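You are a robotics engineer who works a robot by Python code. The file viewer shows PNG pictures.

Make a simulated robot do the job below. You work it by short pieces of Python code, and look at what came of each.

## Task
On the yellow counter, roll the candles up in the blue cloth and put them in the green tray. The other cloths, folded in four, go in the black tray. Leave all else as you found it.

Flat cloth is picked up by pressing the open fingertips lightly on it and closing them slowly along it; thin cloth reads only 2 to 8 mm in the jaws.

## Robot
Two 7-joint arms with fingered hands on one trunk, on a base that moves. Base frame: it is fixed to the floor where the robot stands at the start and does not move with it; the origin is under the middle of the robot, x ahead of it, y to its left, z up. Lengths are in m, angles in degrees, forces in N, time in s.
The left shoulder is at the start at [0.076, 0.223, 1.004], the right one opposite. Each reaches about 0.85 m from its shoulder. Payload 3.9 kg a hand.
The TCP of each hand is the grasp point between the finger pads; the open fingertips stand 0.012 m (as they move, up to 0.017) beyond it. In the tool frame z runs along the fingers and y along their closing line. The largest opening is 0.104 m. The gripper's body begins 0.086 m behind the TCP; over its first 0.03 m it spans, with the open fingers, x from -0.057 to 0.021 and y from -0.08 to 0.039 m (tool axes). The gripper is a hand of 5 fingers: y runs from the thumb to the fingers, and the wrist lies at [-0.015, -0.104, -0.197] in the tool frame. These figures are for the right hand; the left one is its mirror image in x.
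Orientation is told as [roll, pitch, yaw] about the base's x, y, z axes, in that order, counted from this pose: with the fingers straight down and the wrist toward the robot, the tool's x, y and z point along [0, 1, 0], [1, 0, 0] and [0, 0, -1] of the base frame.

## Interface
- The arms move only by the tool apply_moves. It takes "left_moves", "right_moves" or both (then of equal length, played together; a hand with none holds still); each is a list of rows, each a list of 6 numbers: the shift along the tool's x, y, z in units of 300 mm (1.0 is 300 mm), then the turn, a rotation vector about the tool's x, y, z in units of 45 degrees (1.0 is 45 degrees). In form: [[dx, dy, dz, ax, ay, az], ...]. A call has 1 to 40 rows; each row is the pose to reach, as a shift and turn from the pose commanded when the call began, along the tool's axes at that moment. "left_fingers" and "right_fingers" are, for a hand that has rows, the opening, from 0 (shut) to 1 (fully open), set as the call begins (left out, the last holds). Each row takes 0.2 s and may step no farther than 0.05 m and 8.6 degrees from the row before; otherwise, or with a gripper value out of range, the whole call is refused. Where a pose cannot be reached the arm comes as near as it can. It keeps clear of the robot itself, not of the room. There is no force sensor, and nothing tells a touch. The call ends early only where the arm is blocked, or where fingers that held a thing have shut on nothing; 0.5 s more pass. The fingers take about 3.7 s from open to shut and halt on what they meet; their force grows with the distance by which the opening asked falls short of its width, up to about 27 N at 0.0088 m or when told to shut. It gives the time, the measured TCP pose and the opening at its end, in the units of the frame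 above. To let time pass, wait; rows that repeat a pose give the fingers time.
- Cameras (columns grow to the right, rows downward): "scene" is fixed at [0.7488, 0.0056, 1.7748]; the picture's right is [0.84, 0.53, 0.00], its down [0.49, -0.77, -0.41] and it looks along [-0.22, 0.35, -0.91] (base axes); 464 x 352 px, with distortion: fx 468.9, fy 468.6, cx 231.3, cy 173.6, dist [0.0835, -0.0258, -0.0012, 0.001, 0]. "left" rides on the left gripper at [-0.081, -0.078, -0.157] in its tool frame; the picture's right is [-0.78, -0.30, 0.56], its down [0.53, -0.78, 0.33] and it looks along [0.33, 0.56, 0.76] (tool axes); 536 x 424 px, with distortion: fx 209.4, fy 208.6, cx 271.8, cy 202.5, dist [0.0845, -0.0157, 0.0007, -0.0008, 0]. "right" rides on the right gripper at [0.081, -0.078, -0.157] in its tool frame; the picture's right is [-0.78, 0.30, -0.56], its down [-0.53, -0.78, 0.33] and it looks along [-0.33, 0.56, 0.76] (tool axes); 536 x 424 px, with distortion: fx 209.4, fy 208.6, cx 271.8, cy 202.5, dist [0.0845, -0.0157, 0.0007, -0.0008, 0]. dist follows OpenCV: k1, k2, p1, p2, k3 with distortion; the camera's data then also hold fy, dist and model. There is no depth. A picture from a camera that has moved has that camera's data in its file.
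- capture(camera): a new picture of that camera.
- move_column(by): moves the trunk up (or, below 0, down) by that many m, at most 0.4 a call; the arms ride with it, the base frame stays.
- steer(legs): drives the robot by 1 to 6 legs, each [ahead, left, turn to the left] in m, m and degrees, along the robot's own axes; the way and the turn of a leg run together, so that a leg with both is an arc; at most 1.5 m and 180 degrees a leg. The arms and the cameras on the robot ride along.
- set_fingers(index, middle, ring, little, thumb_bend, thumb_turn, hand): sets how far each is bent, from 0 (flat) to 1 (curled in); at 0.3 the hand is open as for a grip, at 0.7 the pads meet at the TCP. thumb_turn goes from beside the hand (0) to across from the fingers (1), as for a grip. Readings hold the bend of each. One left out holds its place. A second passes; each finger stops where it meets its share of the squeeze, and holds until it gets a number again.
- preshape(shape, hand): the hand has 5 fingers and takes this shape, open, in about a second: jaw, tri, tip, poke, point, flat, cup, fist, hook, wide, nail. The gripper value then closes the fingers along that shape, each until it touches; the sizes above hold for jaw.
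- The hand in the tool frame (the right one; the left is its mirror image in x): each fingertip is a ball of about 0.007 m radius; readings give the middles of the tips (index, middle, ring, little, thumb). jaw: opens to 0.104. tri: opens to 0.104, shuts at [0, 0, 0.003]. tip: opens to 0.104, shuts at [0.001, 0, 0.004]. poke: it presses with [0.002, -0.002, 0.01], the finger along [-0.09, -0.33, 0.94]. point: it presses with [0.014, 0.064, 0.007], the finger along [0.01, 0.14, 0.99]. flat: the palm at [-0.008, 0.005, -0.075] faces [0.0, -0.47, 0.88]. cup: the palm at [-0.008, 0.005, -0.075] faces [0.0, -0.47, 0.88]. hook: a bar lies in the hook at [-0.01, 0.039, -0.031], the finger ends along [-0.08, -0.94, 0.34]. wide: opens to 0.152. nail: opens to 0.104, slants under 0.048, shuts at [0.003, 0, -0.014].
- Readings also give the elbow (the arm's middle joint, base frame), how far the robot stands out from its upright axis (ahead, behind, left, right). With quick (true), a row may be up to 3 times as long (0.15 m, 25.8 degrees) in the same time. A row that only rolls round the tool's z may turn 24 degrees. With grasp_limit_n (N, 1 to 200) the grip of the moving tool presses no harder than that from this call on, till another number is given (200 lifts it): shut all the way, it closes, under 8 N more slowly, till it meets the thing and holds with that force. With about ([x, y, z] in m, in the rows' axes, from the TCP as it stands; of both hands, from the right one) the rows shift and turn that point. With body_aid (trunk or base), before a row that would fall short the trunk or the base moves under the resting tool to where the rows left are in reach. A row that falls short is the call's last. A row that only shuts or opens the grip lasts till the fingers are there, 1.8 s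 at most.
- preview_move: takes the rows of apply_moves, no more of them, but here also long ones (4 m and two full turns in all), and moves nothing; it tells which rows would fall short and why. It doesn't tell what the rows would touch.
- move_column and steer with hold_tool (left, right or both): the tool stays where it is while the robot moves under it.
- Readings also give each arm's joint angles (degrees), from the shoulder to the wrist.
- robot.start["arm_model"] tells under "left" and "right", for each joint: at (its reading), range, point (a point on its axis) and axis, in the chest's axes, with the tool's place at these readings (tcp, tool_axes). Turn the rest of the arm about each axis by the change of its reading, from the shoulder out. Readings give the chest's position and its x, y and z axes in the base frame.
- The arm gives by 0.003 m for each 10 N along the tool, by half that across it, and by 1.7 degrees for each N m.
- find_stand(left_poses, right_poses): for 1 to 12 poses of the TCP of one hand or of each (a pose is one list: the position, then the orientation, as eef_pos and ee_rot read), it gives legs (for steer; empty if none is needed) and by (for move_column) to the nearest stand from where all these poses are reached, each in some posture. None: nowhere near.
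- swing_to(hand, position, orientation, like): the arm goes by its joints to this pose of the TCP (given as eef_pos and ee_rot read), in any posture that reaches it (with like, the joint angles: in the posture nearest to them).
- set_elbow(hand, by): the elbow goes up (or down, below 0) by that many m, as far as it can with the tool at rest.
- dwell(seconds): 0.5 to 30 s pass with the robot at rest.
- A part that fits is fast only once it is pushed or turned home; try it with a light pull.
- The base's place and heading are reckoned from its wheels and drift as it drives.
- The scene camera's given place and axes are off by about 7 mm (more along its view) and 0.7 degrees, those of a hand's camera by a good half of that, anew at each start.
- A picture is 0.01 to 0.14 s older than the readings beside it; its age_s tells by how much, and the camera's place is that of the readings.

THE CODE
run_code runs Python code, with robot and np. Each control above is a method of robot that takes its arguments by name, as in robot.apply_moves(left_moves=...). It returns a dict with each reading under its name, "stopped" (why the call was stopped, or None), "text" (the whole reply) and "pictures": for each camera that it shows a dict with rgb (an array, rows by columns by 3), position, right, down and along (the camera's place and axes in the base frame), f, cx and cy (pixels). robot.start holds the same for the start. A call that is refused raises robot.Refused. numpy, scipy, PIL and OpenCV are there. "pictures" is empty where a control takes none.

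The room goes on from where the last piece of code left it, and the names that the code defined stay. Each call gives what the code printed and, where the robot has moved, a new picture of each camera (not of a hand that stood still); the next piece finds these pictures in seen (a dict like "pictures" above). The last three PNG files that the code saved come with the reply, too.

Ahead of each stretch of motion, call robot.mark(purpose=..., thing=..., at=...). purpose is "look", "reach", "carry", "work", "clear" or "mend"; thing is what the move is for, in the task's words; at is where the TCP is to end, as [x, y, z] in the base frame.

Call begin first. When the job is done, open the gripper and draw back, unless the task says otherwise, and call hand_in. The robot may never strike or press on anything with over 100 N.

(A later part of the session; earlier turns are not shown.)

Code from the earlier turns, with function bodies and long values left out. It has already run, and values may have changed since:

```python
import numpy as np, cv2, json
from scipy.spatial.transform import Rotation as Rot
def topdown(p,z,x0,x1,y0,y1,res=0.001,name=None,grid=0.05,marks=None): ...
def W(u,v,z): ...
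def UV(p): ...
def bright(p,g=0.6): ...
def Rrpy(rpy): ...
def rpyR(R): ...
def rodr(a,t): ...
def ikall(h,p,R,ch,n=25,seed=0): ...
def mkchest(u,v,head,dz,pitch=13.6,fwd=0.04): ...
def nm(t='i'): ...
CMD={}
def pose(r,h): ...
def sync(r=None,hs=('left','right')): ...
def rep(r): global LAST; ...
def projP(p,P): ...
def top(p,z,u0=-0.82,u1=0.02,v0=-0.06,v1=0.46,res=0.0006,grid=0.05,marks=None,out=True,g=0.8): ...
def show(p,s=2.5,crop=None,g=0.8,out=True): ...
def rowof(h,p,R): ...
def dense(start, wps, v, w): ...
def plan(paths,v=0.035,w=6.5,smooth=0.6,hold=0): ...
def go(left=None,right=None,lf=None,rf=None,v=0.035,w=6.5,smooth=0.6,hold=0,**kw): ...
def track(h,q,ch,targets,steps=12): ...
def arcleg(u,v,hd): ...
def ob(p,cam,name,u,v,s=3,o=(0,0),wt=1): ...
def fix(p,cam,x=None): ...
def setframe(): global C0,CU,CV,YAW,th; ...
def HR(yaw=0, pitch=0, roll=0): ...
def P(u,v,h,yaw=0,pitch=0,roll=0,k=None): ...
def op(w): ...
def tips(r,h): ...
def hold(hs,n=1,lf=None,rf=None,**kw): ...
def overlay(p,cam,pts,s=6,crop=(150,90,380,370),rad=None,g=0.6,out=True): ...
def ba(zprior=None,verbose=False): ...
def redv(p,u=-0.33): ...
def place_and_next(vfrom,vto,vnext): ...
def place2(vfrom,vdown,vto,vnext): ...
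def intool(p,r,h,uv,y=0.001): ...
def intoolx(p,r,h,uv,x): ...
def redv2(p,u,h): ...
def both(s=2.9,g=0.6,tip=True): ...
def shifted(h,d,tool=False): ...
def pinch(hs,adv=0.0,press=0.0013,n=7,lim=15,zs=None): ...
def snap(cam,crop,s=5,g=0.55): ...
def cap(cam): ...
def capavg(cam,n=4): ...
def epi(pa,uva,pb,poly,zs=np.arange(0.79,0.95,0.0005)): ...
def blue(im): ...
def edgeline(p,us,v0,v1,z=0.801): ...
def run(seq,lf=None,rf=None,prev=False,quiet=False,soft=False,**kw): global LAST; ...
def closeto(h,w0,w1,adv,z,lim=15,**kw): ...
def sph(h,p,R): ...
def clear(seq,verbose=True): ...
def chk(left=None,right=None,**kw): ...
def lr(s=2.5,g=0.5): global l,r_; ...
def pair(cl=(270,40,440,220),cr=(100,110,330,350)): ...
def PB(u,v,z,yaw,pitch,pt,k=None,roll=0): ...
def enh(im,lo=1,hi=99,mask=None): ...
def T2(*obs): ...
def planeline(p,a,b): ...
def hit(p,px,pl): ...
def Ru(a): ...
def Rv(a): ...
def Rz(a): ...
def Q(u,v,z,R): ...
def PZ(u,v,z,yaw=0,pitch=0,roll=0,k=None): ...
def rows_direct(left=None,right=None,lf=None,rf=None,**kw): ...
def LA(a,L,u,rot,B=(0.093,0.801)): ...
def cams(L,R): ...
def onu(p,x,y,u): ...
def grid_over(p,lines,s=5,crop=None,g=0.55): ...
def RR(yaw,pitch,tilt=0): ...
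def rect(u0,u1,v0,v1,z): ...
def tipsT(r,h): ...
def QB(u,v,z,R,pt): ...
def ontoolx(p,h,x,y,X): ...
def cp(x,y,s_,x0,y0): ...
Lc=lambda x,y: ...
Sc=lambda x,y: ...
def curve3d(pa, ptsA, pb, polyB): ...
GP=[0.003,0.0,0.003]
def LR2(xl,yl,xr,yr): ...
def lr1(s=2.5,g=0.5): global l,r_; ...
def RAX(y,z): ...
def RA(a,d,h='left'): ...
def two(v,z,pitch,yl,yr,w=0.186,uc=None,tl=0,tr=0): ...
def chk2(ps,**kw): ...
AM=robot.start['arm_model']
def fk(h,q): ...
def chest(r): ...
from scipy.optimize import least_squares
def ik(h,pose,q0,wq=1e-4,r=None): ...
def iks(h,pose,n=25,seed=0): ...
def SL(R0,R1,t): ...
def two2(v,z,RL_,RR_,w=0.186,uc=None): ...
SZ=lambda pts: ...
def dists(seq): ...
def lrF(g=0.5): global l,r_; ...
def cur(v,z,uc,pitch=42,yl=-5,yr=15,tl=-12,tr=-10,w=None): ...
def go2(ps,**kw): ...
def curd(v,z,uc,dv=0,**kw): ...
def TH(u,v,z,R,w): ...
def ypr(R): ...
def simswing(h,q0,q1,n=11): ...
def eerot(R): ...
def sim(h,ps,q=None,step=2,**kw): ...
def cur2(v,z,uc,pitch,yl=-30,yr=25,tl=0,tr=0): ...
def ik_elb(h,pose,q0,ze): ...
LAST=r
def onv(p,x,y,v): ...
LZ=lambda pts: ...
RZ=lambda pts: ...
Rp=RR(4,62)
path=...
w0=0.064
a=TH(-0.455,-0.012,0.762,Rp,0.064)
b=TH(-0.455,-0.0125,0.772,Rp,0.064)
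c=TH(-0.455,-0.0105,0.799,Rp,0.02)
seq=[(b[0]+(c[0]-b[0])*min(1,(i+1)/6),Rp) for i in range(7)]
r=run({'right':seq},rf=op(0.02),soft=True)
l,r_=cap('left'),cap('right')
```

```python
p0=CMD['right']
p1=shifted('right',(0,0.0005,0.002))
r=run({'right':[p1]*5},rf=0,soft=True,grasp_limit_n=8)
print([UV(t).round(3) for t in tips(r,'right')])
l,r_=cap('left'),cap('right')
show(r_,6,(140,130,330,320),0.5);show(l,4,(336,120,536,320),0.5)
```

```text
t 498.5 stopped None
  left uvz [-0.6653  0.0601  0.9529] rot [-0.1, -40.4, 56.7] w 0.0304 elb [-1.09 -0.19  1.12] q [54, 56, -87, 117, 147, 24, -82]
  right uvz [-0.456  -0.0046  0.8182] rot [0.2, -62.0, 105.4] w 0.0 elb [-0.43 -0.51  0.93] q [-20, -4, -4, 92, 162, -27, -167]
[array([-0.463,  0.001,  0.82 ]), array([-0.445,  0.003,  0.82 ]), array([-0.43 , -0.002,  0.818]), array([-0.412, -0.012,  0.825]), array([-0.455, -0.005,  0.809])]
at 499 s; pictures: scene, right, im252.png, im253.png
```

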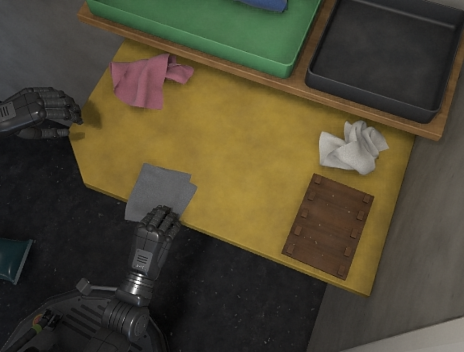

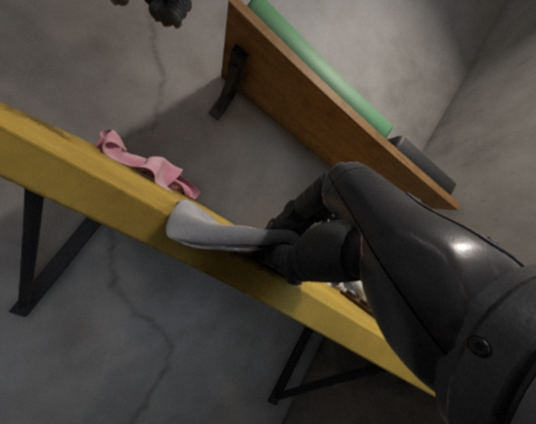

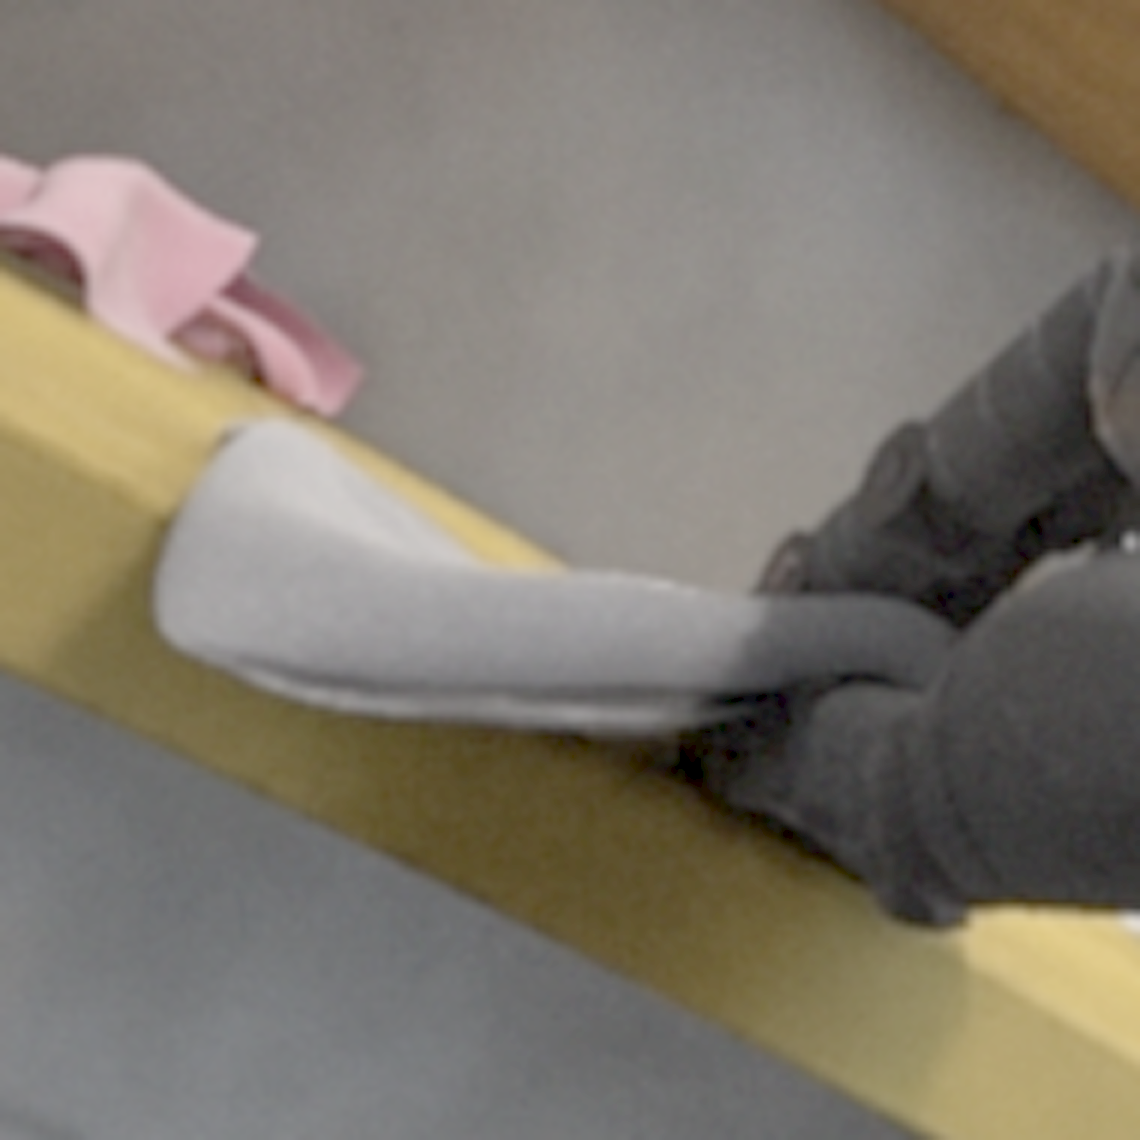

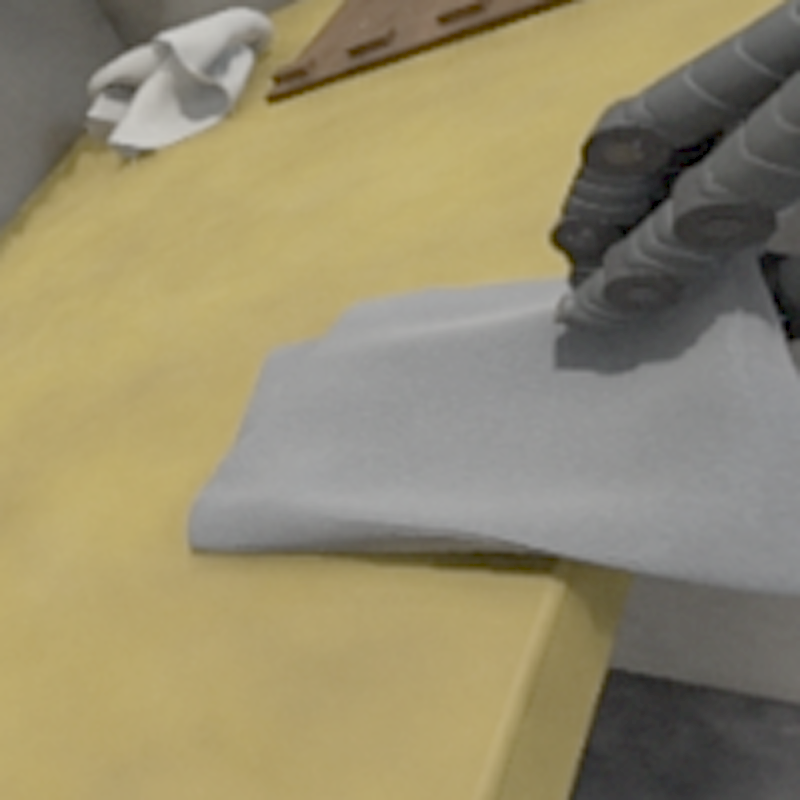

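```python
UT=-0.142
car=[QB(-0.453,0.0,0.86,RR(18,58),GP),QB(-0.43,0.04,0.99,RR(26,52),GP),QB(-0.33,0.09,1.20,RR(15,50),GP),QB(-0.23,0.15,1.305,RR(0,50),GP),QB(UT,0.25,1.31,RR(-3,48),GP),QB(UT,0.335,1.285,RR(-3,46),GP)]
seq=plan({'right':car},v=0.03)
q=sim('right',seq['right'],step=2)
chk(right=car,v=0.03)
```

```text
r [-0.452 -0.002  0.846] [ -18    9  -10  100  163  -18 -158] 0.0 [-0.36 -0.51  0.93]
r [-0.444  0.009  0.894] [ -13   24  -16  109  164   -7 -145] 0.0 [-0.28 -0.49  0.94]
r [-0.434  0.026  0.949] [  -5   38  -22  116  164    4 -132] 0.0 [-0.21 -0.45  0.98]
r [-0.42   0.042  1.004] [   7   51  -29  120  164   12 -117] 0.0 [-0.15 -0.4   1.03]
r [-0.396  0.054  1.055] [  19   62  -36  124  164   19 -104] 0.0 [-0.11 -0.38  1.09]
r [-0.371  0.067  1.108] [ 45  72 -58 125 164  24 -90] 0.0001 [-0.09 -0.36  1.17]
r [-0.346  0.079  1.16 ] [ 102   76 -110  125  164   26  -74] 0.0002 [-0.08 -0.36  1.25]
r [-0.319  0.093  1.209] [ 141   69 -147  122  164   26  -61] 0.001 [-0.09 -0.36  1.33]
r [-0.281  0.115  1.25 ] [ 144   68 -147  115  164   24  -58] 0.0144 [-0.09 -0.36  1.34]
r [-0.244  0.138  1.289] [ 146   66 -147  107  164   21  -55] 0.0253 [-0.1  -0.36  1.35]
r [-0.206  0.172  1.308] [ 144   60 -147   95  164   15  -50] 0.0237 [-0.11 -0.34  1.37]
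r [-0.167  0.216  1.31 ] [ 139   53 -147   81  164    8  -44] 0.0116 [-0.13 -0.3   1.39]
r [-0.14   0.264  1.307] [ 131   45 -145   65  164    2  -38] 0.0 [-0.16 -0.25  1.39]
r [-0.139  0.318  1.291] [ 117   37 -133   44  164   -7  -41] 0.0 [-0.19 -0.2   1.35]
r [-0.139  0.333  1.287] [ 112   34 -129   36  164  -10  -43] 0.0 [-0.21 -0.18  1.34]
clear {}
30 rows right hand would fall short: row 17, 18, 19, 20, 21, 22, 23, 24, 25 (row 17: joint 3, 5 at its end (1 is at the shoulder); short by 0.03 m and 3.0 degrees; another posture of the arm reaches the last pose; with body_aid the robot looks for a place from which the rows are in reach)
right
at 499 s; pictures: scene
```

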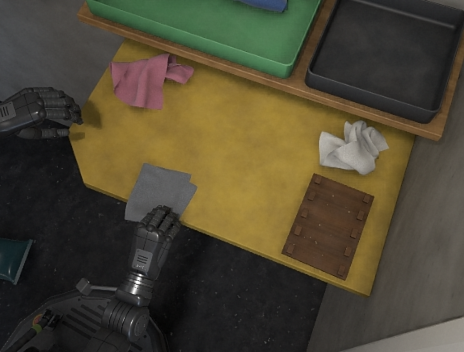

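```python
def simq(h,ps,q=None):
    q=LAST[h+'_joint angles'] if q is None else q;out=[]
    for p_ in ps:
        q,e_,el=ik(h,p_,q);out.append((q,e_,el))
    return out
for y1,y2,y3,u1,u2 in [(18,26,15,-0.453,-0.43),(30,40,25,-0.453,-0.43),(30,40,25,-0.44,-0.38),(-15,-25,-20,-0.453,-0.43),(25,35,25,-0.42,-0.34)]:
    car=[QB(u1,0.0,0.87,RR(y1,60),GP),QB(u2,0.04,0.99,RR(y2,54),GP),QB(-0.30,0.09,1.20,RR(y3,50),GP),QB(-0.22,0.15,1.305,RR(0,50),GP),QB(UT,0.25,1.31,RR(-3,48),GP),QB(UT,0.335,1.285,RR(-3,46),GP)]
    seq=plan({'right':car},v=0.03)['right'];o=simq('right',seq)
    print(y1,y2,y3,u1,u2,'maxerr',round(max(x[1] for x in o),4),'elbow u max',max(x[2][0] for x in o).round(2))
    for x in o[::5]+[o[-1]]: print('   ',x[0].round().astype(int),x[2].round(2))
```

```text
18 26 15 -0.453 -0.43 maxerr 0.0257 elbow u max -0.08
    [ -19    1   -6   95  162  -23 -164] [-0.41 -0.51  0.93]
    [  -4   39  -21  116  164    3 -130] [-0.2  -0.44  0.98]
    [ 26  69 -39 124 164  19 -96] [-0.09 -0.38  1.13]
    [ 142   73 -147  118  164   20  -63] [-0.08 -0.38  1.31]
    [ 145   62 -147   97  164   15  -51] [-0.11 -0.34  1.37]
    [ 124   42 -140   56  164   -2  -39] [-0.17 -0.23  1.37]
    [ 112   34 -129   36  164  -10  -43] [-0.21 -0.18  1.34]
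30 40 25 -0.453 -0.43 maxerr 0.0243 elbow u max -0.08
    [ -19    1   -6   94  162  -25 -164] [-0.41 -0.51  0.93]
    [  -5   37  -22  104  164  -17 -133] [-0.21 -0.45  0.98]
    [  19   63  -35  114  164   -5 -103] [-0.11 -0.38  1.09]
    [ 76  80 -80 115 164   1 -78] [-0.08 -0.38  1.23]
    [ 146   68 -147  106  164   15  -56] [-0.09 -0.36  1.34]
    [ 136   49 -147   74  164    5  -41] [-0.15 -0.28  1.39]
    [ 112   34 -129   36  164  -10  -43] [-0.21 -0.18  1.34]
30 40 25 -0.44 -0.38 maxerr 0.0247 elbow u max -0.08
    [ -19    1   -6   94  162  -25 -164] [-0.41 -0.51  0.93]
    [  -7   38  -20  103  164  -20 -131] [-0.21 -0.45  0.98]
    [  13   63  -27  109  164  -13 -103] [-0.11 -0.4   1.09]
    [ 74  81 -78 114 164   0 -78] [-0.08 -0.38  1.23]
    [ 146   68 -147  105  164   15  -56] [-0.09 -0.36  1.34]
    [ 136   49 -147   73  164    5  -41] [-0.15 -0.28  1.39]
    [ 112   34 -129   36  164  -10  -43] [-0.21 -0.18  1.34]
-15 -25 -20 -0.453 -0.43 maxerr 0.0983 elbow u max -0.3
    [ -20   -8   -2   94  161  -25 -170] [-0.45 -0.51  0.93]
    [ -17  -11  -15  114   87   25 -105] [-0.48 -0.49  0.93]
    [   2   -5  -14  129  136   50 -153] [-0.43 -0.39  0.92]
    [  29    2   -1  130  164   73 -172] [-0.37 -0.25  0.96]
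    [  51    5    3  111  164   72 -172] [-0.35 -0.16  1.05]
    [  68    8    8   71  164   52 -172] [-0.32 -0.12  1.14]
    [ 100   13    7    2  164   22 -172] [-0.3  -0.12  1.32]
25 35 25 -0.42 -0.34 maxerr 0.0245 elbow u max -0.08
    [ -19    1   -6   94  162  -25 -163] [-0.4  -0.51  0.93]
    [  -8   41  -15  105  164  -18 -128] [-0.19 -0.46  0.99]
    [   9   66  -21  110  164  -11 -100] [-0.1  -0.41  1.11]
    [ 104   81 -106  113  164    1  -73] [-0.08 -0.38  1.25]
    [ 146   65 -147  102  164   16  -54] [-0.1  -0.36  1.35]
    [ 131   45 -145   65  164    2  -38] [-0.16 -0.25  1.39]
    [ 112   34 -129   36  164  -10  -43] [-0.21 -0.18  1.34]
at 499 s; pictures: none, as the robot has not moved
```

```python
def ik_sw(h,pose,q0,sw,r=None):
    # sw: swivel angle, 0 = elbow straight down, + = outward
    cpos,cR=chest(r or LAST);p=cR.T@(pose[0]-cpos);R=cR.T@pose[1];sg=1 if h=='right' else -1;dn=cR.T@np.array([0,0,-1.])
    def swv(pts):
        S,E,Wr=pts[1],pts[3],pts[5];a=(Wr-S)/np.linalg.norm(Wr-S);d=dn-a*(a@dn);d/=np.linalg.norm(d);o=np.cross(d,a)*sg;e=E-S
        return np.degrees(np.arctan2(e@o,e@d))
    def f(q):
        a,B,pts=fk(h,q);return np.r_[a-p,0.2*Rot.from_matrix(B.T@R).as_rotvec(),0.003*(swv(pts)-sw),1e-4*np.radians(q-q0)]
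    s_=least_squares(f,np.array(q0,float),x_scale=50);return s_.x,np.linalg.norm(s_.fun[:7]),UV(cpos+cR@fk(h,s_.x)[2][3])
def flipw(q):
    q=np.array(q,float);q[4]+=180;q[6]+=180;q[5]=-q[5];q[4]=(q[4]+180)%360-180;q[6]=(q[6]+180)%360-180;return q
def scan(h,pose,q0,sws=range(-20,100,15)):
    for sw in sws:
        q,e,el=ik_sw(h,pose,q0,sw)
        q[4]=(q[4]+180)%360-180;q[6]=(q[6]+180)%360-180
        if q[5]>0: q,e,el=ik_sw(h,pose,flipw(q),sw)
        q[4]=(q[4]+180)%360-180;q[6]=(q[6]+180)%360-180
        q2,e2,_=ik_sw(h,pose,flipw(q),sw)
        print('  sw',sw,q.round().astype(int),round(e,3),'| alt',q2[4:].round().astype(int),el.round(2));q0=q
q0=np.array(LAST['right_joint angles'],float)
for nm_,p_ in [('now',CMD['right']),('lift',QB(-0.43,0.04,0.99,RR(26,52),GP)),('mid',QB(-0.33,0.09,1.20,RR(15,50),GP)),('tray',QB(UT,0.335,1.285,RR(-3,46),GP)),('lay',QB(UT,0.268,1.152,RR(-3,12),GP))]:
    print(nm_);scan('right',p_,q0)
```

```text
now
  sw -20 [ -19  -10    3   92  145  -30 -155] 0.0 | alt [-35  30  25] [-0.46 -0.5   0.93]
  sw -5 [ -19    1   -8   92  176  -26 -178] 0.0 | alt [-4 26  2] [-0.41 -0.51  0.92]
  sw 10 [ -16   11  -19   92 -152  -28  158] 0.0 | alt [ 27  28 -22] [-0.35 -0.5   0.93]
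  sw 25 [ -12   20  -31   92 -128  -35  141] 0.0 | alt [ 52  35 -39] [-0.3  -0.48  0.93]
  sw 40 [  -5   28  -45   92 -112  -45  133] 0.0 | alt [ 68  45 -47] [-0.26 -0.45  0.95]
  sw 55 [  5  34 -61  92 -99 -56 129] 0.0 | alt [ 81  56 -51] [-0.23 -0.41  0.96]
  sw 70 [ 17  38 -79  92 -89 -67 128] 0.0 | alt [ 91  67 -52] [-0.21 -0.36  0.98]
  sw 85 [ 30  38 -98  92 -79 -78 129] 0.0 | alt [101  78 -51] [-0.2  -0.31  1.01]
lift
  sw -20 [  3 -16  24 119  60 -66 -63] 0.0 | alt [-120   66  117] [-0.48 -0.38  0.93]
  sw -5 [ -2  -5  15 119  63 -54 -56] 0.0 | alt [-117   54  124] [-0.42 -0.41  0.91]
  sw 10 [ -4   8   6 119  64 -42 -48] 0.0 | alt [-116   42  132] [-0.36 -0.43  0.92]
  sw 25 [ -4  20  -2 119  63 -30 -38] 0.0 | alt [-117   30  143] [-0.29 -0.44  0.93]
  sw 40 [ -3  32 -11 119  54 -18 -20] 0.0 | alt [-126   18  160] [-0.23 -0.43  0.96]
  sw 55 [  2  44 -22 119  16 -10  25] 0.0 | alt [-164   10 -155] [-0.18 -0.42  1.  ]
  sw 70 [ 12  55 -38 119 -42 -14  92] 0.0 | alt [138  14 -88] [-0.14 -0.39  1.05]
  sw 85 [ 31  63 -63 119 -60 -24 117] 0.0 | alt [120  24 -62] [-0.11 -0.36  1.1 ]
mid
  sw -20 [ 38  -5  27 123  36 -87 -30] 0.0 | alt [-144   87  150] [-0.4  -0.21  1.  ]
  sw -5 [ 33   7  19 123  41 -78 -19] 0.0 | alt [-139   78  161] [-0.34 -0.23  0.98]
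  sw 10 [ 30  19  12 123  44 -69  -9] 0.0 | alt [-136   69  171] [-0.27 -0.26  0.98]
  sw 25 [ 28  32   5 123  46 -59   2] 0.0 | alt [-134   59 -178] [-0.21 -0.29  1.  ]
  sw 40 [ 28  44  -3 123  45 -49  14] 0.0 | alt [-135   49 -166] [-0.16 -0.32  1.04]
  sw 55 [ 31  57 -13 123  42 -40  28] 0.0 | alt [-138   40 -152] [-0.12 -0.34  1.09]
  sw 70 [ 41  69 -31 123  33 -32  46] 0.0 | alt [-147   32 -134] [-0.09 -0.36  1.15]
  sw 85 [ 74  77 -71 123  17 -26  72] 0.0 | alt [-163   26 -108] [-0.08 -0.36  1.22]
tray
  sw -20 [ 84  15  21  36  22 -45 -39] 0.0 | alt [-158   45  141] [-0.28 -0.12  1.23]
  sw -5 [ 83  19   7  36  32 -43 -33] 0.0 | alt [-148   43  147] [-0.26 -0.13  1.22]
  sw 10 [ 83  23  -7  36  42 -40 -27] 0.0 | alt [-138   40  153] [-0.24 -0.14  1.22]
  sw 25 [ 84  28 -22  36  52 -37 -22] 0.0 | alt [-128   37  158] [-0.23 -0.14  1.23]
  sw 40 [ 87  31 -37  36  63 -32 -18] 0.0 | alt [-117   33  162] [-0.21 -0.15  1.24]
  sw 55 [ 90  35 -54  36  74 -28 -14] 0.0 | alt [-106   28  166] [-0.2  -0.16  1.25]
  sw 70 [ 95  37 -71  36  87 -23 -12] 0.0 | alt [-93  23 168] [-0.2  -0.17  1.27]
  sw 85 [100  37 -89  36 102 -19 -13] 0.0 | alt [-78  19 167] [-0.19 -0.17  1.29]
lay
  sw -20 [ 83  15  22  33   2 -71 -29] 0.0 | alt [-178   71  151] [-0.28 -0.12  1.22]
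  sw -5 [ 82  19   8  33  14 -70 -24] 0.0 | alt [-166   70  156] [-0.26 -0.13  1.22]
  sw 10 [ 82  23  -7  33  27 -68 -19] 0.0 | alt [-153   68  161] [-0.25 -0.14  1.22]
  sw 25 [ 83  27 -22  33  40 -66 -15] 0.0 | alt [-140   66  165] [-0.23 -0.14  1.22]
  sw 40 [ 85  31 -37  33  53 -63 -12] 0.0 | alt [-127   63  168] [-0.22 -0.15  1.23]
  sw 55 [ 89  34 -53  33  66 -59  -9] 0.0 | alt [-114   59  171] [-0.21 -0.16  1.25]
  sw 70 [ 93  36 -70  33  79 -55  -8] 0.0 | alt [-101   55  172] [-0.2  -0.16  1.26]
  sw 85 [ 98  36 -88  33  93 -50  -8] 0.0 | alt [-87  50 173] [-0.2  -0.17  1.28]
at 499 s; pictures: none, as the robot has not moved
```

```python
def pv(h,wp,v=0.03,**kw):
    seq=plan({h:wp},v=v,**kw)[h];m=len(seq)
    seq=seq if m<=40 else seq[::int(np.ceil(m/39))]+[seq[-1]]
    r=robot.preview_move(**{h+'_moves':[rowof(h,*x) for x in seq]});return m,r['text'].split('fingertips')[0][:230]
tail=[QB(-0.33,0.09,1.20,RR(15,50),GP),QB(-0.23,0.15,1.305,RR(0,50),GP),QB(UT,0.25,1.31,RR(-3,48),GP),QB(UT,0.335,1.285,RR(-3,46),GP)]
cands={'A':[QB(-0.47,0.0,0.87,RR(20,60),GP),QB(-0.48,0.03,0.99,RR(28,52),GP)],
'B':[QB(-0.49,0.0,0.87,RR(20,60),GP),QB(-0.52,0.03,0.99,RR(28,52),GP)],
'C':[QB(-0.46,0.01,0.88,RR(8,52),GP),QB(-0.47,0.04,0.99,RR(15,45),GP)],
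'D':[QB(-0.46,0.01,0.88,RR(15,60,15),GP),QB(-0.46,0.04,0.99,RR(26,52,15),GP)],
'E':[QB(-0.46,0.01,0.88,RR(15,60,-15),GP),QB(-0.46,0.04,0.99,RR(26,52,-15),GP)],
'F':[QB(-0.48,0.01,0.88,RR(10,56),GP),QB(-0.50,0.04,0.99,RR(18,48),GP)],
}
for k,c in cands.items():
    o=simq('right',plan({'right':c+tail},v=0.03)['right'])
    print(k,pv('right',c+tail));print('   sim',round(max(x[1] for x in o),4),[x[0][4:].round().astype(int).tolist() for x in o[:14:2]],[float(x[2][0].round(2)) for x in o[::4]])
```

```text
A (30, 'right hand would fall short: row 18, 19, 20, 21, 22, 23, 24, 25, 26 (row 18: joint 3, 5 at its end (1 is at the shoulder); short by 0.031 m and 3.0 degrees; another posture of the arm reaches the last pose; with body_aid the robot')
   sim 0.0272 [[162, -24, -164], [164, -15, -153], [164, -1, -142], [164, 13, -127], [164, 20, -114], [164, 25, -101], [164, 28, -86]] [-0.41, -0.26, -0.14, -0.08, -0.09, -0.1, -0.13, -0.19]
B (31, 'right hand would fall short: row 18, 19, 20, 21, 22, 23, 24, 25, 26, 27 (row 18: joint 3, 5 at its end (1 is at the shoulder); short by 0.007 m and 1.0 degrees; another posture of the arm reaches the last pose; with body_aid the r')
   sim 0.0273 [[162, -24, -164], [163, -14, -155], [164, 1, -147], [164, 17, -133], [164, 25, -119], [164, 29, -105], [164, 31, -91]] [-0.41, -0.28, -0.16, -0.09, -0.09, -0.1, -0.12, -0.17]
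C (29, 'right hand would fall short: row 16, 17, 18, 19, 20, 21, 22, 23, 24, 25 (row 16: joint 3, 5 at its end (1 is at the shoulder); short by 0.009 m and 1.0 degrees; another posture of the arm reaches the last pose; with body_aid the r')
   sim 0.0273 [[162, -19, -165], [164, 6, -159], [164, 24, -146], [164, 39, -122], [164, 42, -102], [164, 41, -85], [164, 35, -72]] [-0.42, -0.28, -0.12, -0.09, -0.09, -0.1, -0.15, -0.21]
D (29, 'right hand would fall short: row 17, 18, 19, 20, 21, 22, 23, 24, 25 (row 17: joint 3, 5 at its end (1 is at the shoulder); short by 0.029 m and 3.0 degrees; another posture of the arm reaches the last pose; with body_aid the robot')
   sim 0.0274 [[161, -23, -166], [159, -8, -163], [164, 10, -155], [164, 25, -132], [164, 29, -113], [164, 30, -97], [164, 30, -82]] [-0.42, -0.25, -0.11, -0.08, -0.09, -0.1, -0.15, -0.21]
E (29, 'right hand would fall short: row 17, 18, 19, 20, 21, 22, 23, 24, 25 (row 17: joint 3, 5 at its end (1 is at the shoulder); short by 0.027 m and 3.0 degrees; another posture of the arm reaches the last pose; with body_aid the robot')
   sim 0.0274 [[163, -25, -163], [164, -19, -147], [164, -8, -134], [164, 3, -119], [164, 12, -109], [164, 21, -97], [164, 26, -82]] [-0.42, -0.3, -0.16, -0.08, -0.09, -0.1, -0.15, -0.21]
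F (29, 'right hand would fall short: row 17, 18, 19, 20, 21, 22, 23, 24, 25 (row 17: joint 3, 5 at its end (1 is at the shoulder); short by 0.027 m and 2.0 degrees; another posture of the arm reaches the last pose; with body_aid the robot')
   sim 0.0274 [[161, -21, -166], [164, -1, -161], [164, 18, -150], [164, 34, -130], [164, 39, -111], [164, 40, -92], [164, 36, -76]] [-0.42, -0.3, -0.14, -0.09, -0.09, -0.1, -0.15, -0.21]
at 499 s; pictures: scene
```

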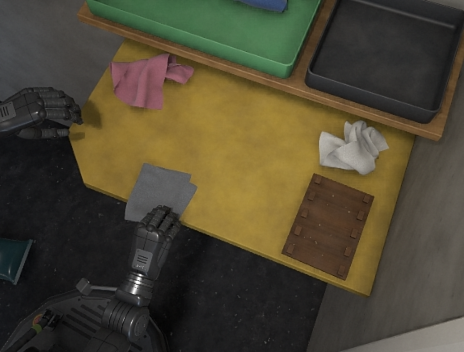

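```python
for A in [[QB(-0.458,0.005,0.87,RR(12,66),GP),QB(-0.46,0.03,0.96,RR(30,68),GP)],
          [QB(-0.458,0.005,0.87,RR(12,64),GP),QB(-0.46,0.03,0.95,RR(32,62),GP)],
          [QB(-0.458,0.005,0.87,RR(12,66),GP),QB(-0.45,0.04,0.98,RR(35,68),GP)]]:
    o=simq('right',plan({'right':A},v=0.03)['right']);q=o[-1][0];print(q.round(),o[-1][2].round(3),pv('right',A))
    scan('right',A[-1],q,sws=[45,30,15,0,-10])
    q1=ik_sw('right',A[-1],np.array([0,0,0,110,90,-40,-80.]),3)[0];print(' low',q1.round())
    sv=CMD['right'];CMD['right']=A[-1];seq=plan({'right':tail},v=0.03)['right'];CMD['right']=sv
    o=simq('right',seq,q1);print('   sim',round(max(x[1] for x in o),4),[x[0][4:].round().astype(int).tolist() for x in o[::3]],[float(x[2][0].round(2)) for x in o[::3]])
```

```text
[  -5.   29.  -17.  106.  164.  -19. -137.] [-0.25  -0.447  0.951] (6, 'every row is in reach\nright ')
  sw 45 [  -4   33  -22  106 -179  -18 -152] 0.0 | alt [ 1 18 28] [-0.23 -0.44  0.96]
  sw 30 [  -7   22  -11  106  140  -22 -117] 0.0 | alt [-40  22  63] [-0.29 -0.46  0.94]
  sw 15 [  -9   10   -1  106  117  -32 -101] 0.0 | alt [-63  32  80] [-0.35 -0.46  0.92]
  sw 0 [ -8  -1   9 106 103 -44 -94] 0.0 | alt [-77  44  86] [-0.41 -0.45  0.91]
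  sw -10 [ -6  -9  15 106  96 -52 -92] 0.0 | alt [-84  52  88] [-0.45 -0.44  0.92]
 low [ -8.   1.   7. 106. 105. -42. -95.]
   sim 0.0 [[102, -39, -89], [73, -38, -52], [53, -54, -27], [44, -69, -12], [37, -74, -8], [31, -73, -7], [32, -64, -15], [33, -51, -24]] [-0.38, -0.35, -0.33, -0.29, -0.27, -0.25, -0.24, -0.25]
[  -3.   35.  -22.  108.  164.  -13. -132.] [-0.219 -0.436  0.968] (6, 'every row is in reach\nright ')
  sw 45 [  -3   33  -20  108  155  -14 -124] 0.0 | alt [-25  14  56] [-0.23 -0.44  0.96]
  sw 30 [ -7  22  -9 108 119 -23 -95] 0.0 | alt [-62  23  85] [-0.28 -0.45  0.94]
  sw 15 [ -8  10   1 108 102 -34 -86] 0.0 | alt [-78  34  94] [-0.34 -0.45  0.92]
  sw 0 [ -7  -1  10 108  92 -47 -83] 0.0 | alt [-88  47  97] [-0.41 -0.44  0.91]
  sw -10 [ -5  -9  16 108  87 -55 -83] 0.0 | alt [-93  55  97] [-0.45 -0.43  0.92]
 low [ -7.   1.   8. 108.  94. -44. -84.]
   sim 0.0 [[90, -43, -78], [69, -46, -50], [53, -58, -28], [44, -71, -15], [37, -75, -10], [30, -75, -9], [31, -65, -16], [31, -52, -25]] [-0.39, -0.37, -0.35, -0.31, -0.28, -0.26, -0.25, -0.25]
[  -0.   35.  -20.  105.  164.  -21. -129.] [-0.219 -0.424  0.968] (7, 'every row is in reach\nright ')
  sw 45 [  -1   33  -18  105  159  -22 -125] 0.0 | alt [-21  22  55] [-0.23 -0.43  0.96]
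  sw 30 [  -4   22   -7  105  129  -29 -102] 0.0 | alt [-51  29  78] [-0.28 -0.43  0.94]
  sw 15 [ -4  11   3 105 111 -40 -91] 0.0 | alt [-69  40  89] [-0.34 -0.43  0.92]
  sw 0 [ -2  -1  13 105 100 -52 -86] 0.0 | alt [-80  52  94] [-0.4  -0.42  0.91]
  sw -10 [  0  -8  19 105  93 -60 -85] 0.0 | alt [-87  60  95] [-0.44 -0.4   0.92]
 low [ -3.   2.  11. 105. 102. -49. -87.]
   sim 0.0 [[98, -47, -81], [73, -45, -49], [53, -59, -24], [42, -72, -11], [35, -75, -7], [31, -71, -10], [32, -61, -18], [33, -46, -28]] [-0.38, -0.35, -0.32, -0.29, -0.27, -0.25, -0.24, -0.26]
at 499 s; pictures: scene
```

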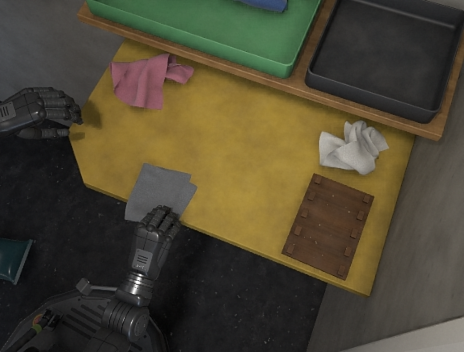

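```python
robot.mark(purpose='carry',thing='grey cloth',at=list(map(float,W(UT,0.268,1.152))))
A=[QB(-0.457,0.012,0.865,RR(10,65),GP),QB(-0.46,0.045,0.96,RR(29,68),GP)]
r=go(right=A,v=0.022,soft=True)
lr()
s=cap('scene');show(s,5,(90,130,250,270))
```

```text
t 500.7 stopped None
  left uvz [-0.6646  0.0605  0.9529] rot [-0.1, -40.3, 56.7] w 0.0304 elb [-1.09 -0.19  1.12] q [54, 56, -87, 117, 147, 24, -82]
  right uvz [-0.4556  0.0438  0.961 ] rot [-0.2, -68.2, 130.6] w 0.0 elb [-0.29 -0.44  0.94] q [-6, 22, -12, 105, 143, -21, -120]
at 501 s; pictures: scene, right, i254.png, im255.png
```

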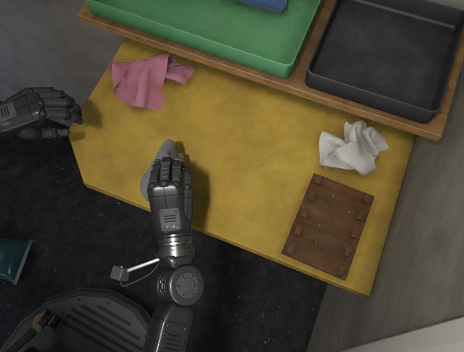

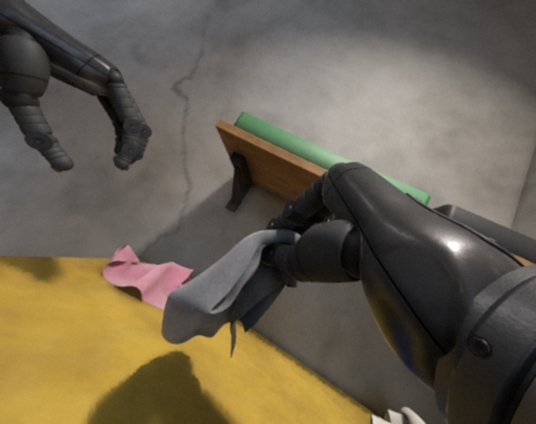

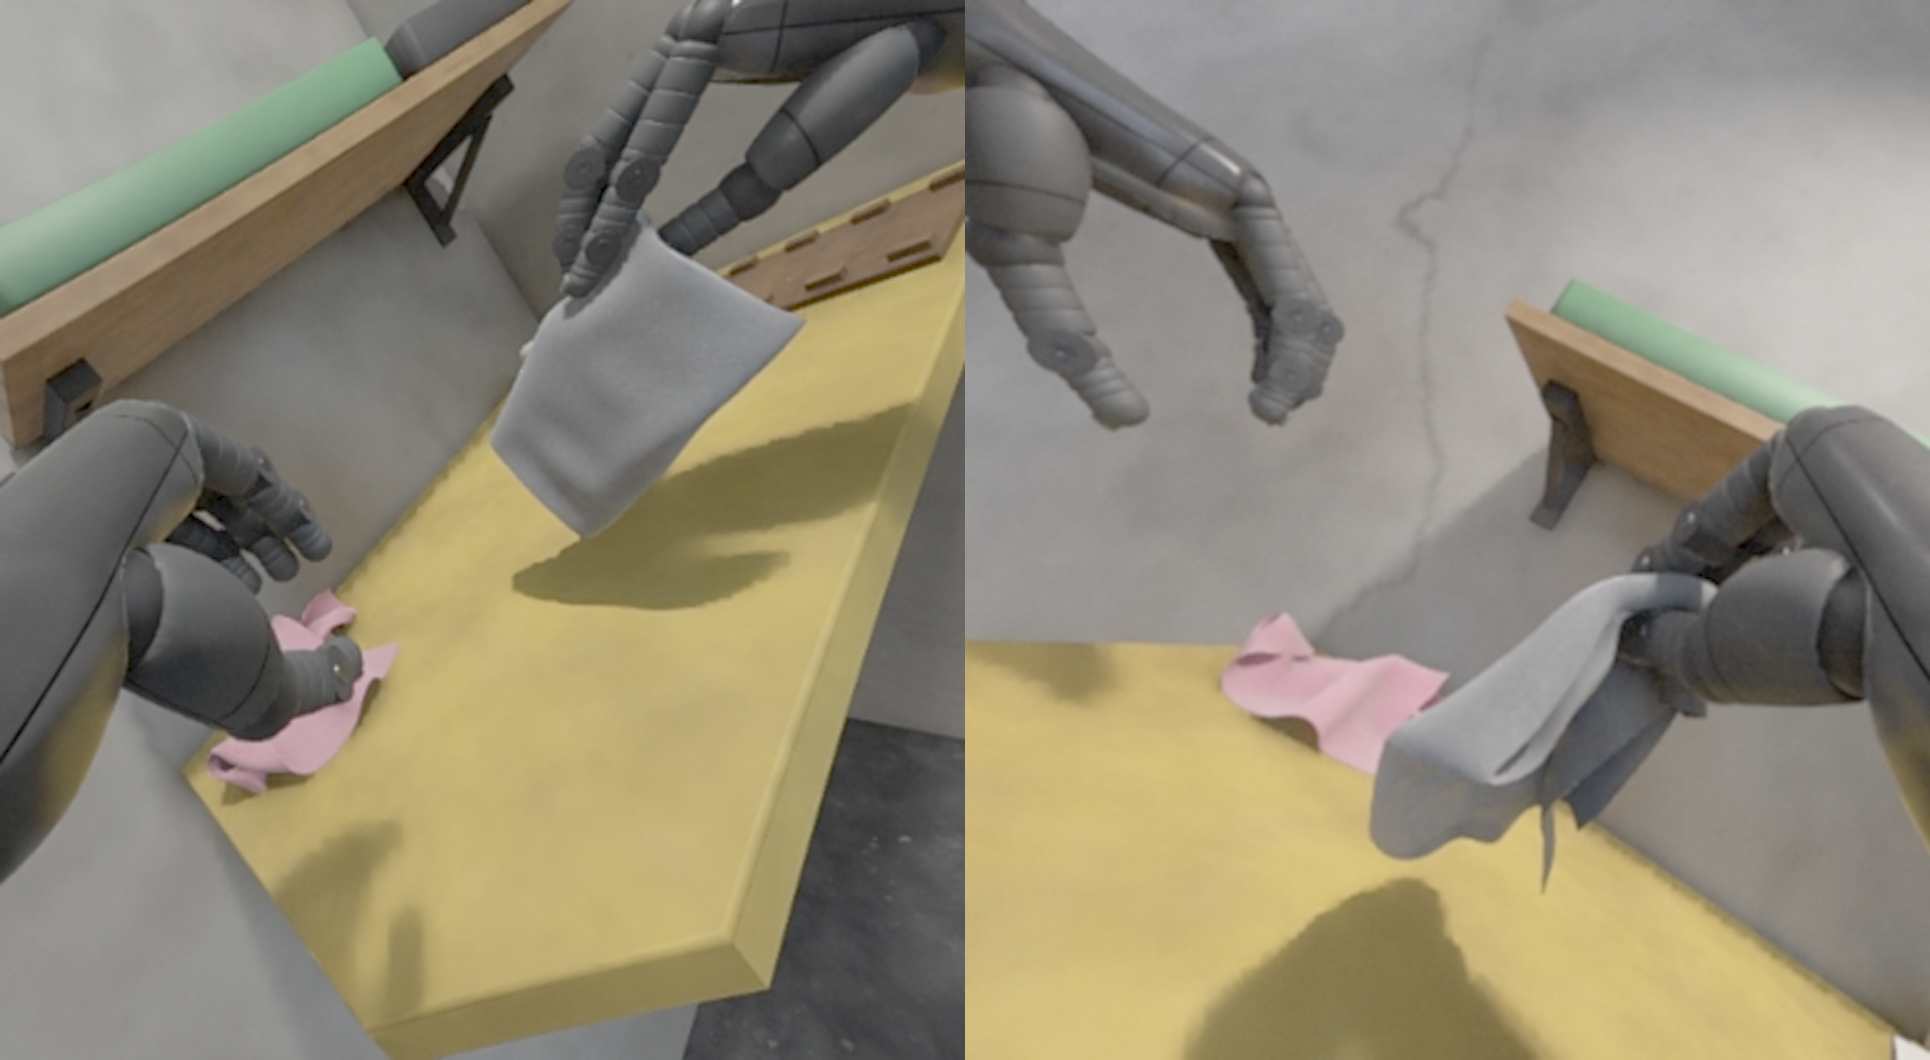

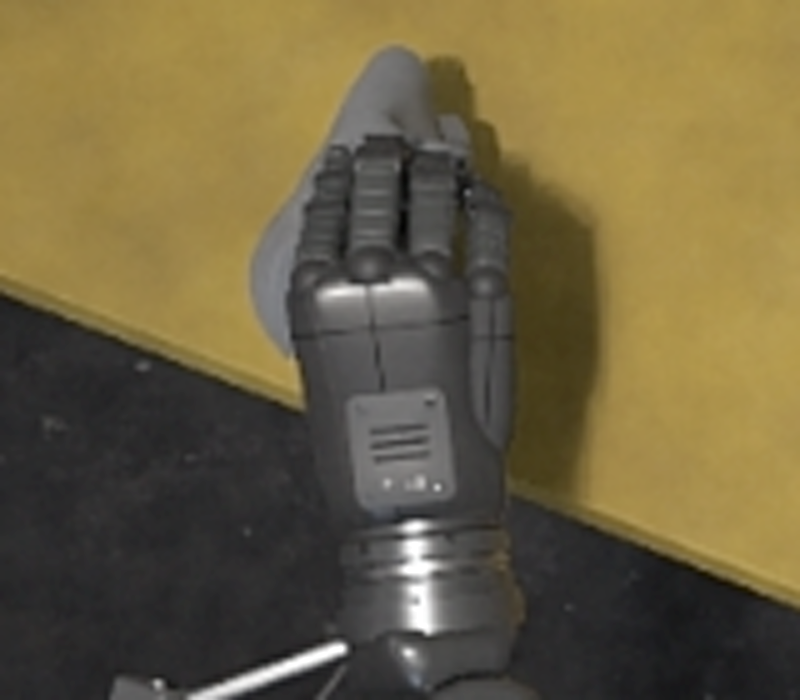

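```python
for mid in [[QB(-0.42,0.06,1.05,RR(30,62),GP),QB(-0.33,0.09,1.20,RR(18,50),GP)],[QB(-0.42,0.06,1.05,RR(25,52),GP),QB(-0.33,0.09,1.20,RR(15,45),GP)]]:
    tl_=mid+[QB(-0.23,0.15,1.305,RR(3,44),GP),QB(UT,0.25,1.31,RR(-3,42),GP),QB(UT,0.32,1.29,RR(-3,40),GP)]
    o=simq('right',plan({'right':tl_},v=0.03)['right'])
    print(pv('right',tl_));print('   sim',round(max(x[1] for x in o),4),[x[0][4:].round().astype(int).tolist() for x in o[::2]],[float(x[2][0].round(2)) for x in o[::2]])
print(LR2(803,320,1497,780),LR2(585,538,1400,855))
```

```text
(23, 'every row is in reach\nright ')
   sim 0.0347 [[143, -17, -117], [147, -6, -107], [155, 5, -101], [164, 15, -94], [164, 20, -75], [164, 20, -60], [164, 15, -56], [164, 8, -51], [164, 2, -46], [77, -18, 34], [97, -19, 10], [109, -24, -10]] [-0.26, -0.19, -0.13, -0.09, -0.08, -0.09, -0.09, -0.1, -0.12, -0.13, -0.15, -0.19]
(23, 'every row is in reach\nright ')
   sim 0.0363 [[143, -14, -116], [155, 10, -109], [164, 22, -98], [164, 26, -79], [164, 26, -61], [164, 20, -59], [164, 14, -55], [164, 8, -51], [164, 2, -46], [77, -18, 33], [98, -19, 10], [109, -24, -10]] [-0.26, -0.15, -0.1, -0.08, -0.09, -0.09, -0.1, -0.1, -0.12, -0.13, -0.15, -0.19]
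(array([-0.4636, -0.0174,  0.909 ]), [0.0022, 0.0022]) (array([-0.4991,  0.0942,  0.8358]), [0.0017, 0.0017])
at 501 s; pictures: scene
```

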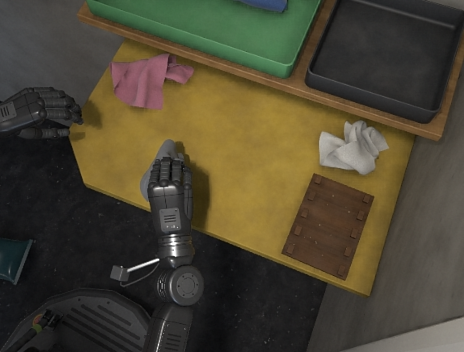

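```python
tl_=[QB(-0.43,0.06,1.04,RR(32,62),GP),QB(-0.34,0.09,1.19,RR(20,50),GP),QB(-0.23,0.15,1.305,RR(3,44),GP),QB(UT,0.25,1.31,RR(-3,42),GP),QB(UT,0.32,1.295,RR(-3,40),GP)]
print(pv('right',tl_))
S_=plan({'right':tl_},v=0.03)['right'];print(len(S_))
r=run({'right':S_[:6]},soft=True)
```

```text
(23, 'every row is in reach\nright ')
23
t 502.8 stopped None
  left uvz [-0.6639  0.0608  0.9525] rot [-0.1, -40.3, 56.7] w 0.0304 elb [-1.09 -0.19  1.12] q [54, 56, -87, 117, 147, 24, -82]
  right uvz [-0.3878  0.0721  1.1024] rot [1.0, -57.1, 127.7] w 0.0 elb [-0.1  -0.37  1.12] q [29, 66, -42, 121, 144, 12, -77]
at 503 s; pictures: scene, right
```

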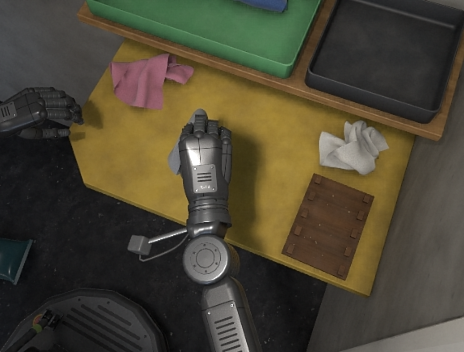

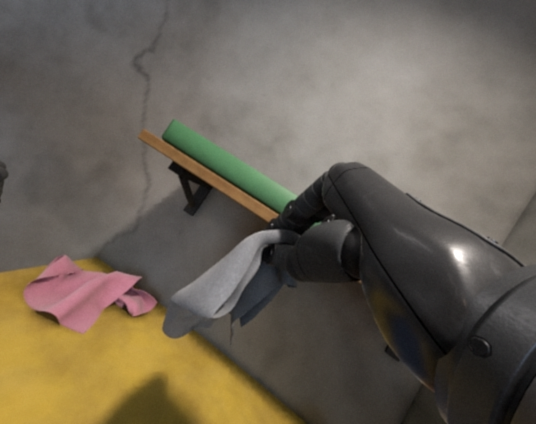

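```python
rest=[QB(-0.34,0.09,1.19,RR(20,50),GP),QB(-0.23,0.15,1.305,RR(3,44),GP),QB(UT,0.25,1.31,RR(-3,42),GP),QB(UT,0.32,1.295,RR(-3,40),GP)]
lay=[QB(UT,0.325,1.238,RR(-3,40),GP),QB(UT,0.298,1.195,RR(-3,30),GP),QB(UT,0.27,1.165,RR(-3,18),GP),QB(UT,0.268,1.152,RR(-3,12),GP)]
print(pv('right',rest+lay))
o=simq('right',plan({'right':rest+lay},v=0.03)['right'])
for x in o[::2]: print(x[0].round().astype(int),round(x[1],4),x[2].round(3))
```

```text
(24, 'right hand would fall short: row 6, 7, 8, 9, 10, 11, 12, 13, 14, 15 (row 6: joint 3, 5 at its end (1 is at the shoulder); short by 0.018 m and 2.0 degrees; another posture of the arm reaches the last pose; with body_aid the robot ')
[ 36  69 -48 121 150  14 -80] 0.0 [-0.092 -0.363  1.142]
[ 80  76 -86 122 164  18 -79] 0.0002 [-0.078 -0.358  1.224]
[ 139   70 -143  119  164   19  -61] 0.0001 [-0.087 -0.359  1.322]
[ 144   67 -147  112  164   16  -56] 0.016 [-0.093 -0.359  1.341]
[ 146   64 -147  102  164   10  -52] 0.0318 [-0.1   -0.353  1.357]
[ 145   59 -147   90  164    4  -47] 0.0327 [-0.115 -0.331  1.377]
[ 132   56 -128   79   72  -17   40] 0.0004 [-0.122 -0.296  1.363]
[ 122   49 -121   61   94  -17   17] 0.0001 [-0.144 -0.248  1.353]
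[ 110   39 -106   41  109  -22   -6] 0.0 [-0.182 -0.19   1.324]
[ 105   40 -107   41  109  -19   -6] 0.0 [-0.181 -0.185  1.304]
[ 107   41 -111   45  108  -27   -2] 0.0 [-0.173 -0.194  1.307]
[ 106   39 -112   40  111  -40   -5] 0.0 [-0.185 -0.182  1.307]
at 504 s; pictures: scene
```

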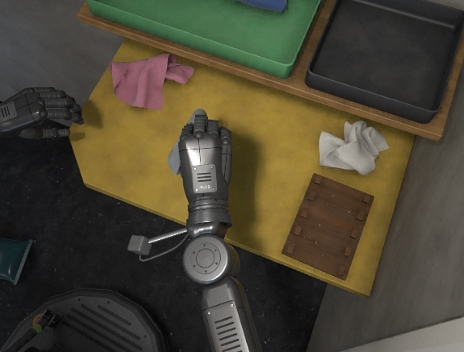

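```python
for c in [[QB(-0.30,0.08,1.14,RR(30,58),GP)],[QB(-0.30,0.10,1.15,RR(35,60),GP)],[QB(-0.26,0.10,1.16,RR(28,56),GP)],[QB(-0.22,0.10,1.17,RR(22,54),GP)],[QB(-0.26,0.11,1.18,RR(30,62),GP)]]:
    o=simq('right',plan({'right':c},v=0.03)['right']);q=o[-1][0];print(UV(c[-1][0]).round(2),ypr(c[-1][1]),[x[0][4:].round().astype(int).tolist() for x in o],o[-1][2].round(3),pv('right',c)[1][:40])
    print('   wrist',UV(c[-1][0]+c[-1][1]@np.array([-0.015,-0.104,-0.197])).round(3))
    scan('right',c[-1],q,sws=[90,75,60,45,30])
```

```text
[-0.3   0.08  1.14] (array([-0.87, -0.5 ,  0.  ]), array([-0.26,  0.46,  0.85]), array([-0.42,  0.73, -0.53])) [[143, 9, -76], [143, 3, -74], [144, -3, -74], [146, -9, -75], [147, -12, -75]] [-0.094 -0.397  1.123] every row is in reach
right 
   wrist [-0.172 -0.106  1.158]
  sw 90 [  46   79  -56  109 -134  -14 -147] 0.0 | alt [46 14 34] [-0.08 -0.39  1.2 ]
  sw 75 [ 18  70 -20 109 158 -11 -85] 0.0 | alt [-22  11  95] [-0.09 -0.4   1.13]
  sw 60 [ 13  58  -5 109 115 -20 -50] 0.0 | alt [-65  20 130] [-0.12 -0.39  1.08]
  sw 45 [ 12  47   4 109  99 -32 -41] 0.0 | alt [-81  32 139] [-0.15 -0.38  1.03]
  sw 30 [ 15  35  12 109  90 -44 -39] 0.0 | alt [-90  44 141] [-0.2  -0.36  0.99]
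[-0.3   0.1   1.15] (array([-0.82, -0.57,  0.  ]), array([-0.29,  0.41,  0.87]), array([-0.5 ,  0.71, -0.5 ])) [[143, 8, -76], [144, -1, -75], [146, -10, -76], [147, -17, -77], [148, -21, -78]] [-0.103 -0.369  1.109] every row is in reach
right 
   wrist [-0.156 -0.074  1.16 ]
  sw 90 [  59   76  -68  101 -149  -21 -129] 0.0 | alt [31 21 51] [-0.08 -0.37  1.2 ]
  sw 75 [ 31  68 -31 101 169 -19 -94] 0.0 | alt [-11  19  86] [-0.09 -0.37  1.14]
  sw 60 [ 22  58 -13 101 134 -25 -66] 0.0 | alt [-46  25 114] [-0.12 -0.37  1.08]
  sw 45 [ 20  47  -1 101 113 -35 -53] 0.0 | alt [-67  35 127] [-0.15 -0.35  1.04]
  sw 30 [ 21  36   8 101 100 -47 -48] 0.0 | alt [-80  47 132] [-0.19 -0.33  1.  ]
[-0.26  0.1   1.16] (array([-0.88, -0.47,  0.  ]), array([-0.26,  0.49,  0.83]), array([-0.39,  0.73, -0.56])) [[144, 10, -76], [144, 6, -75], [145, 1, -73], [146, -4, -73], [147, -8, -73], [148, -12, -73], [149, -15, -72]] [-0.085 -0.386  1.152] every row is in reach
right 
   wrist [-0.139 -0.089  1.186]
  sw 90 [  61   80  -67  102 -154  -14 -122] 0.0 | alt [26 14 58] [-0.07 -0.38  1.21]
  sw 75 [ 27  72 -24 102 148 -15 -72] 0.0 | alt [-32  15 108] [-0.09 -0.39  1.15]
  sw 60 [ 20  61  -7 102 116 -24 -47] 0.0 | alt [-64  24 133] [-0.11 -0.38  1.1 ]
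  sw 45 [ 19  50   3 102 100 -35 -40] 0.0 | alt [-80  35 140] [-0.14 -0.36  1.05]
  sw 30 [ 21  39  12 102  90 -48 -38] 0.0 | alt [-90  48 142] [-0.18 -0.33  1.01]
[-0.22  0.1   1.17] (array([-0.93, -0.37,  0.  ]), array([-0.22,  0.54,  0.81]), array([-0.3 ,  0.75, -0.59])) [[144, 11, -76], [145, 8, -75], [146, 4, -73], [147, 1, -72], [148, -2, -71], [149, -6, -70], [149, -9, -69], [149, -11, -69]] [-0.077 -0.4    1.181] every row is in reach
right 
   wrist [-0.12  -0.1    1.203]
  sw 90 [  62   83  -66  102 -161  -10 -114] 0.0 | alt [19 10 66] [-0.07 -0.4   1.22]
  sw 75 [ 23  74 -18 102 132 -14 -54] 0.0 | alt [-48  14 126] [-0.08 -0.4   1.16]
  sw 60 [ 18  63  -3 102 106 -24 -36] 0.0 | alt [-74  24 144] [-0.1  -0.39  1.11]
  sw 45 [ 19  52   7 102  93 -36 -32] 0.0 | alt [-87  36 148] [-0.13 -0.37  1.06]
  sw 30 [ 22  41  15 102  85 -48 -32] 0.0 | alt [-95  48 148] [-0.17 -0.34  1.02]
[-0.26  0.11  1.18] (array([-0.87, -0.5 ,  0.  ]), array([-0.23,  0.41,  0.88]), array([-0.44,  0.76, -0.47])) [[143, 9, -76], [143, 4, -75], [144, -2, -74], [145, -7, -75], [146, -13, -75], [147, -17, -75], [148, -20, -75]] [-0.099 -0.371  1.118] every row is in reach
right 
   wrist [-0.132 -0.076  1.182]
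  sw 90 [  64   78  -70   99 -145  -21 -131] 0.0 | alt [35 21 49] [-0.08 -0.37  1.21]
  sw 75 [ 33  71 -29  99 173 -18 -96] 0.0 | alt [-7 18 84] [-0.09 -0.37  1.15]
  sw 60 [ 24  60 -11  99 135 -23 -65] 0.0 | alt [-45  23 115] [-0.11 -0.37  1.1 ]
  sw 45 [ 22  50   1  99 113 -33 -51] 0.0 | alt [-67  33 129] [-0.14 -0.35  1.05]
  sw 30 [ 23  39  10  99 100 -44 -46] 0.0 | alt [-80  44 134] [-0.18 -0.33  1.02]
at 504 s; pictures: scene
```

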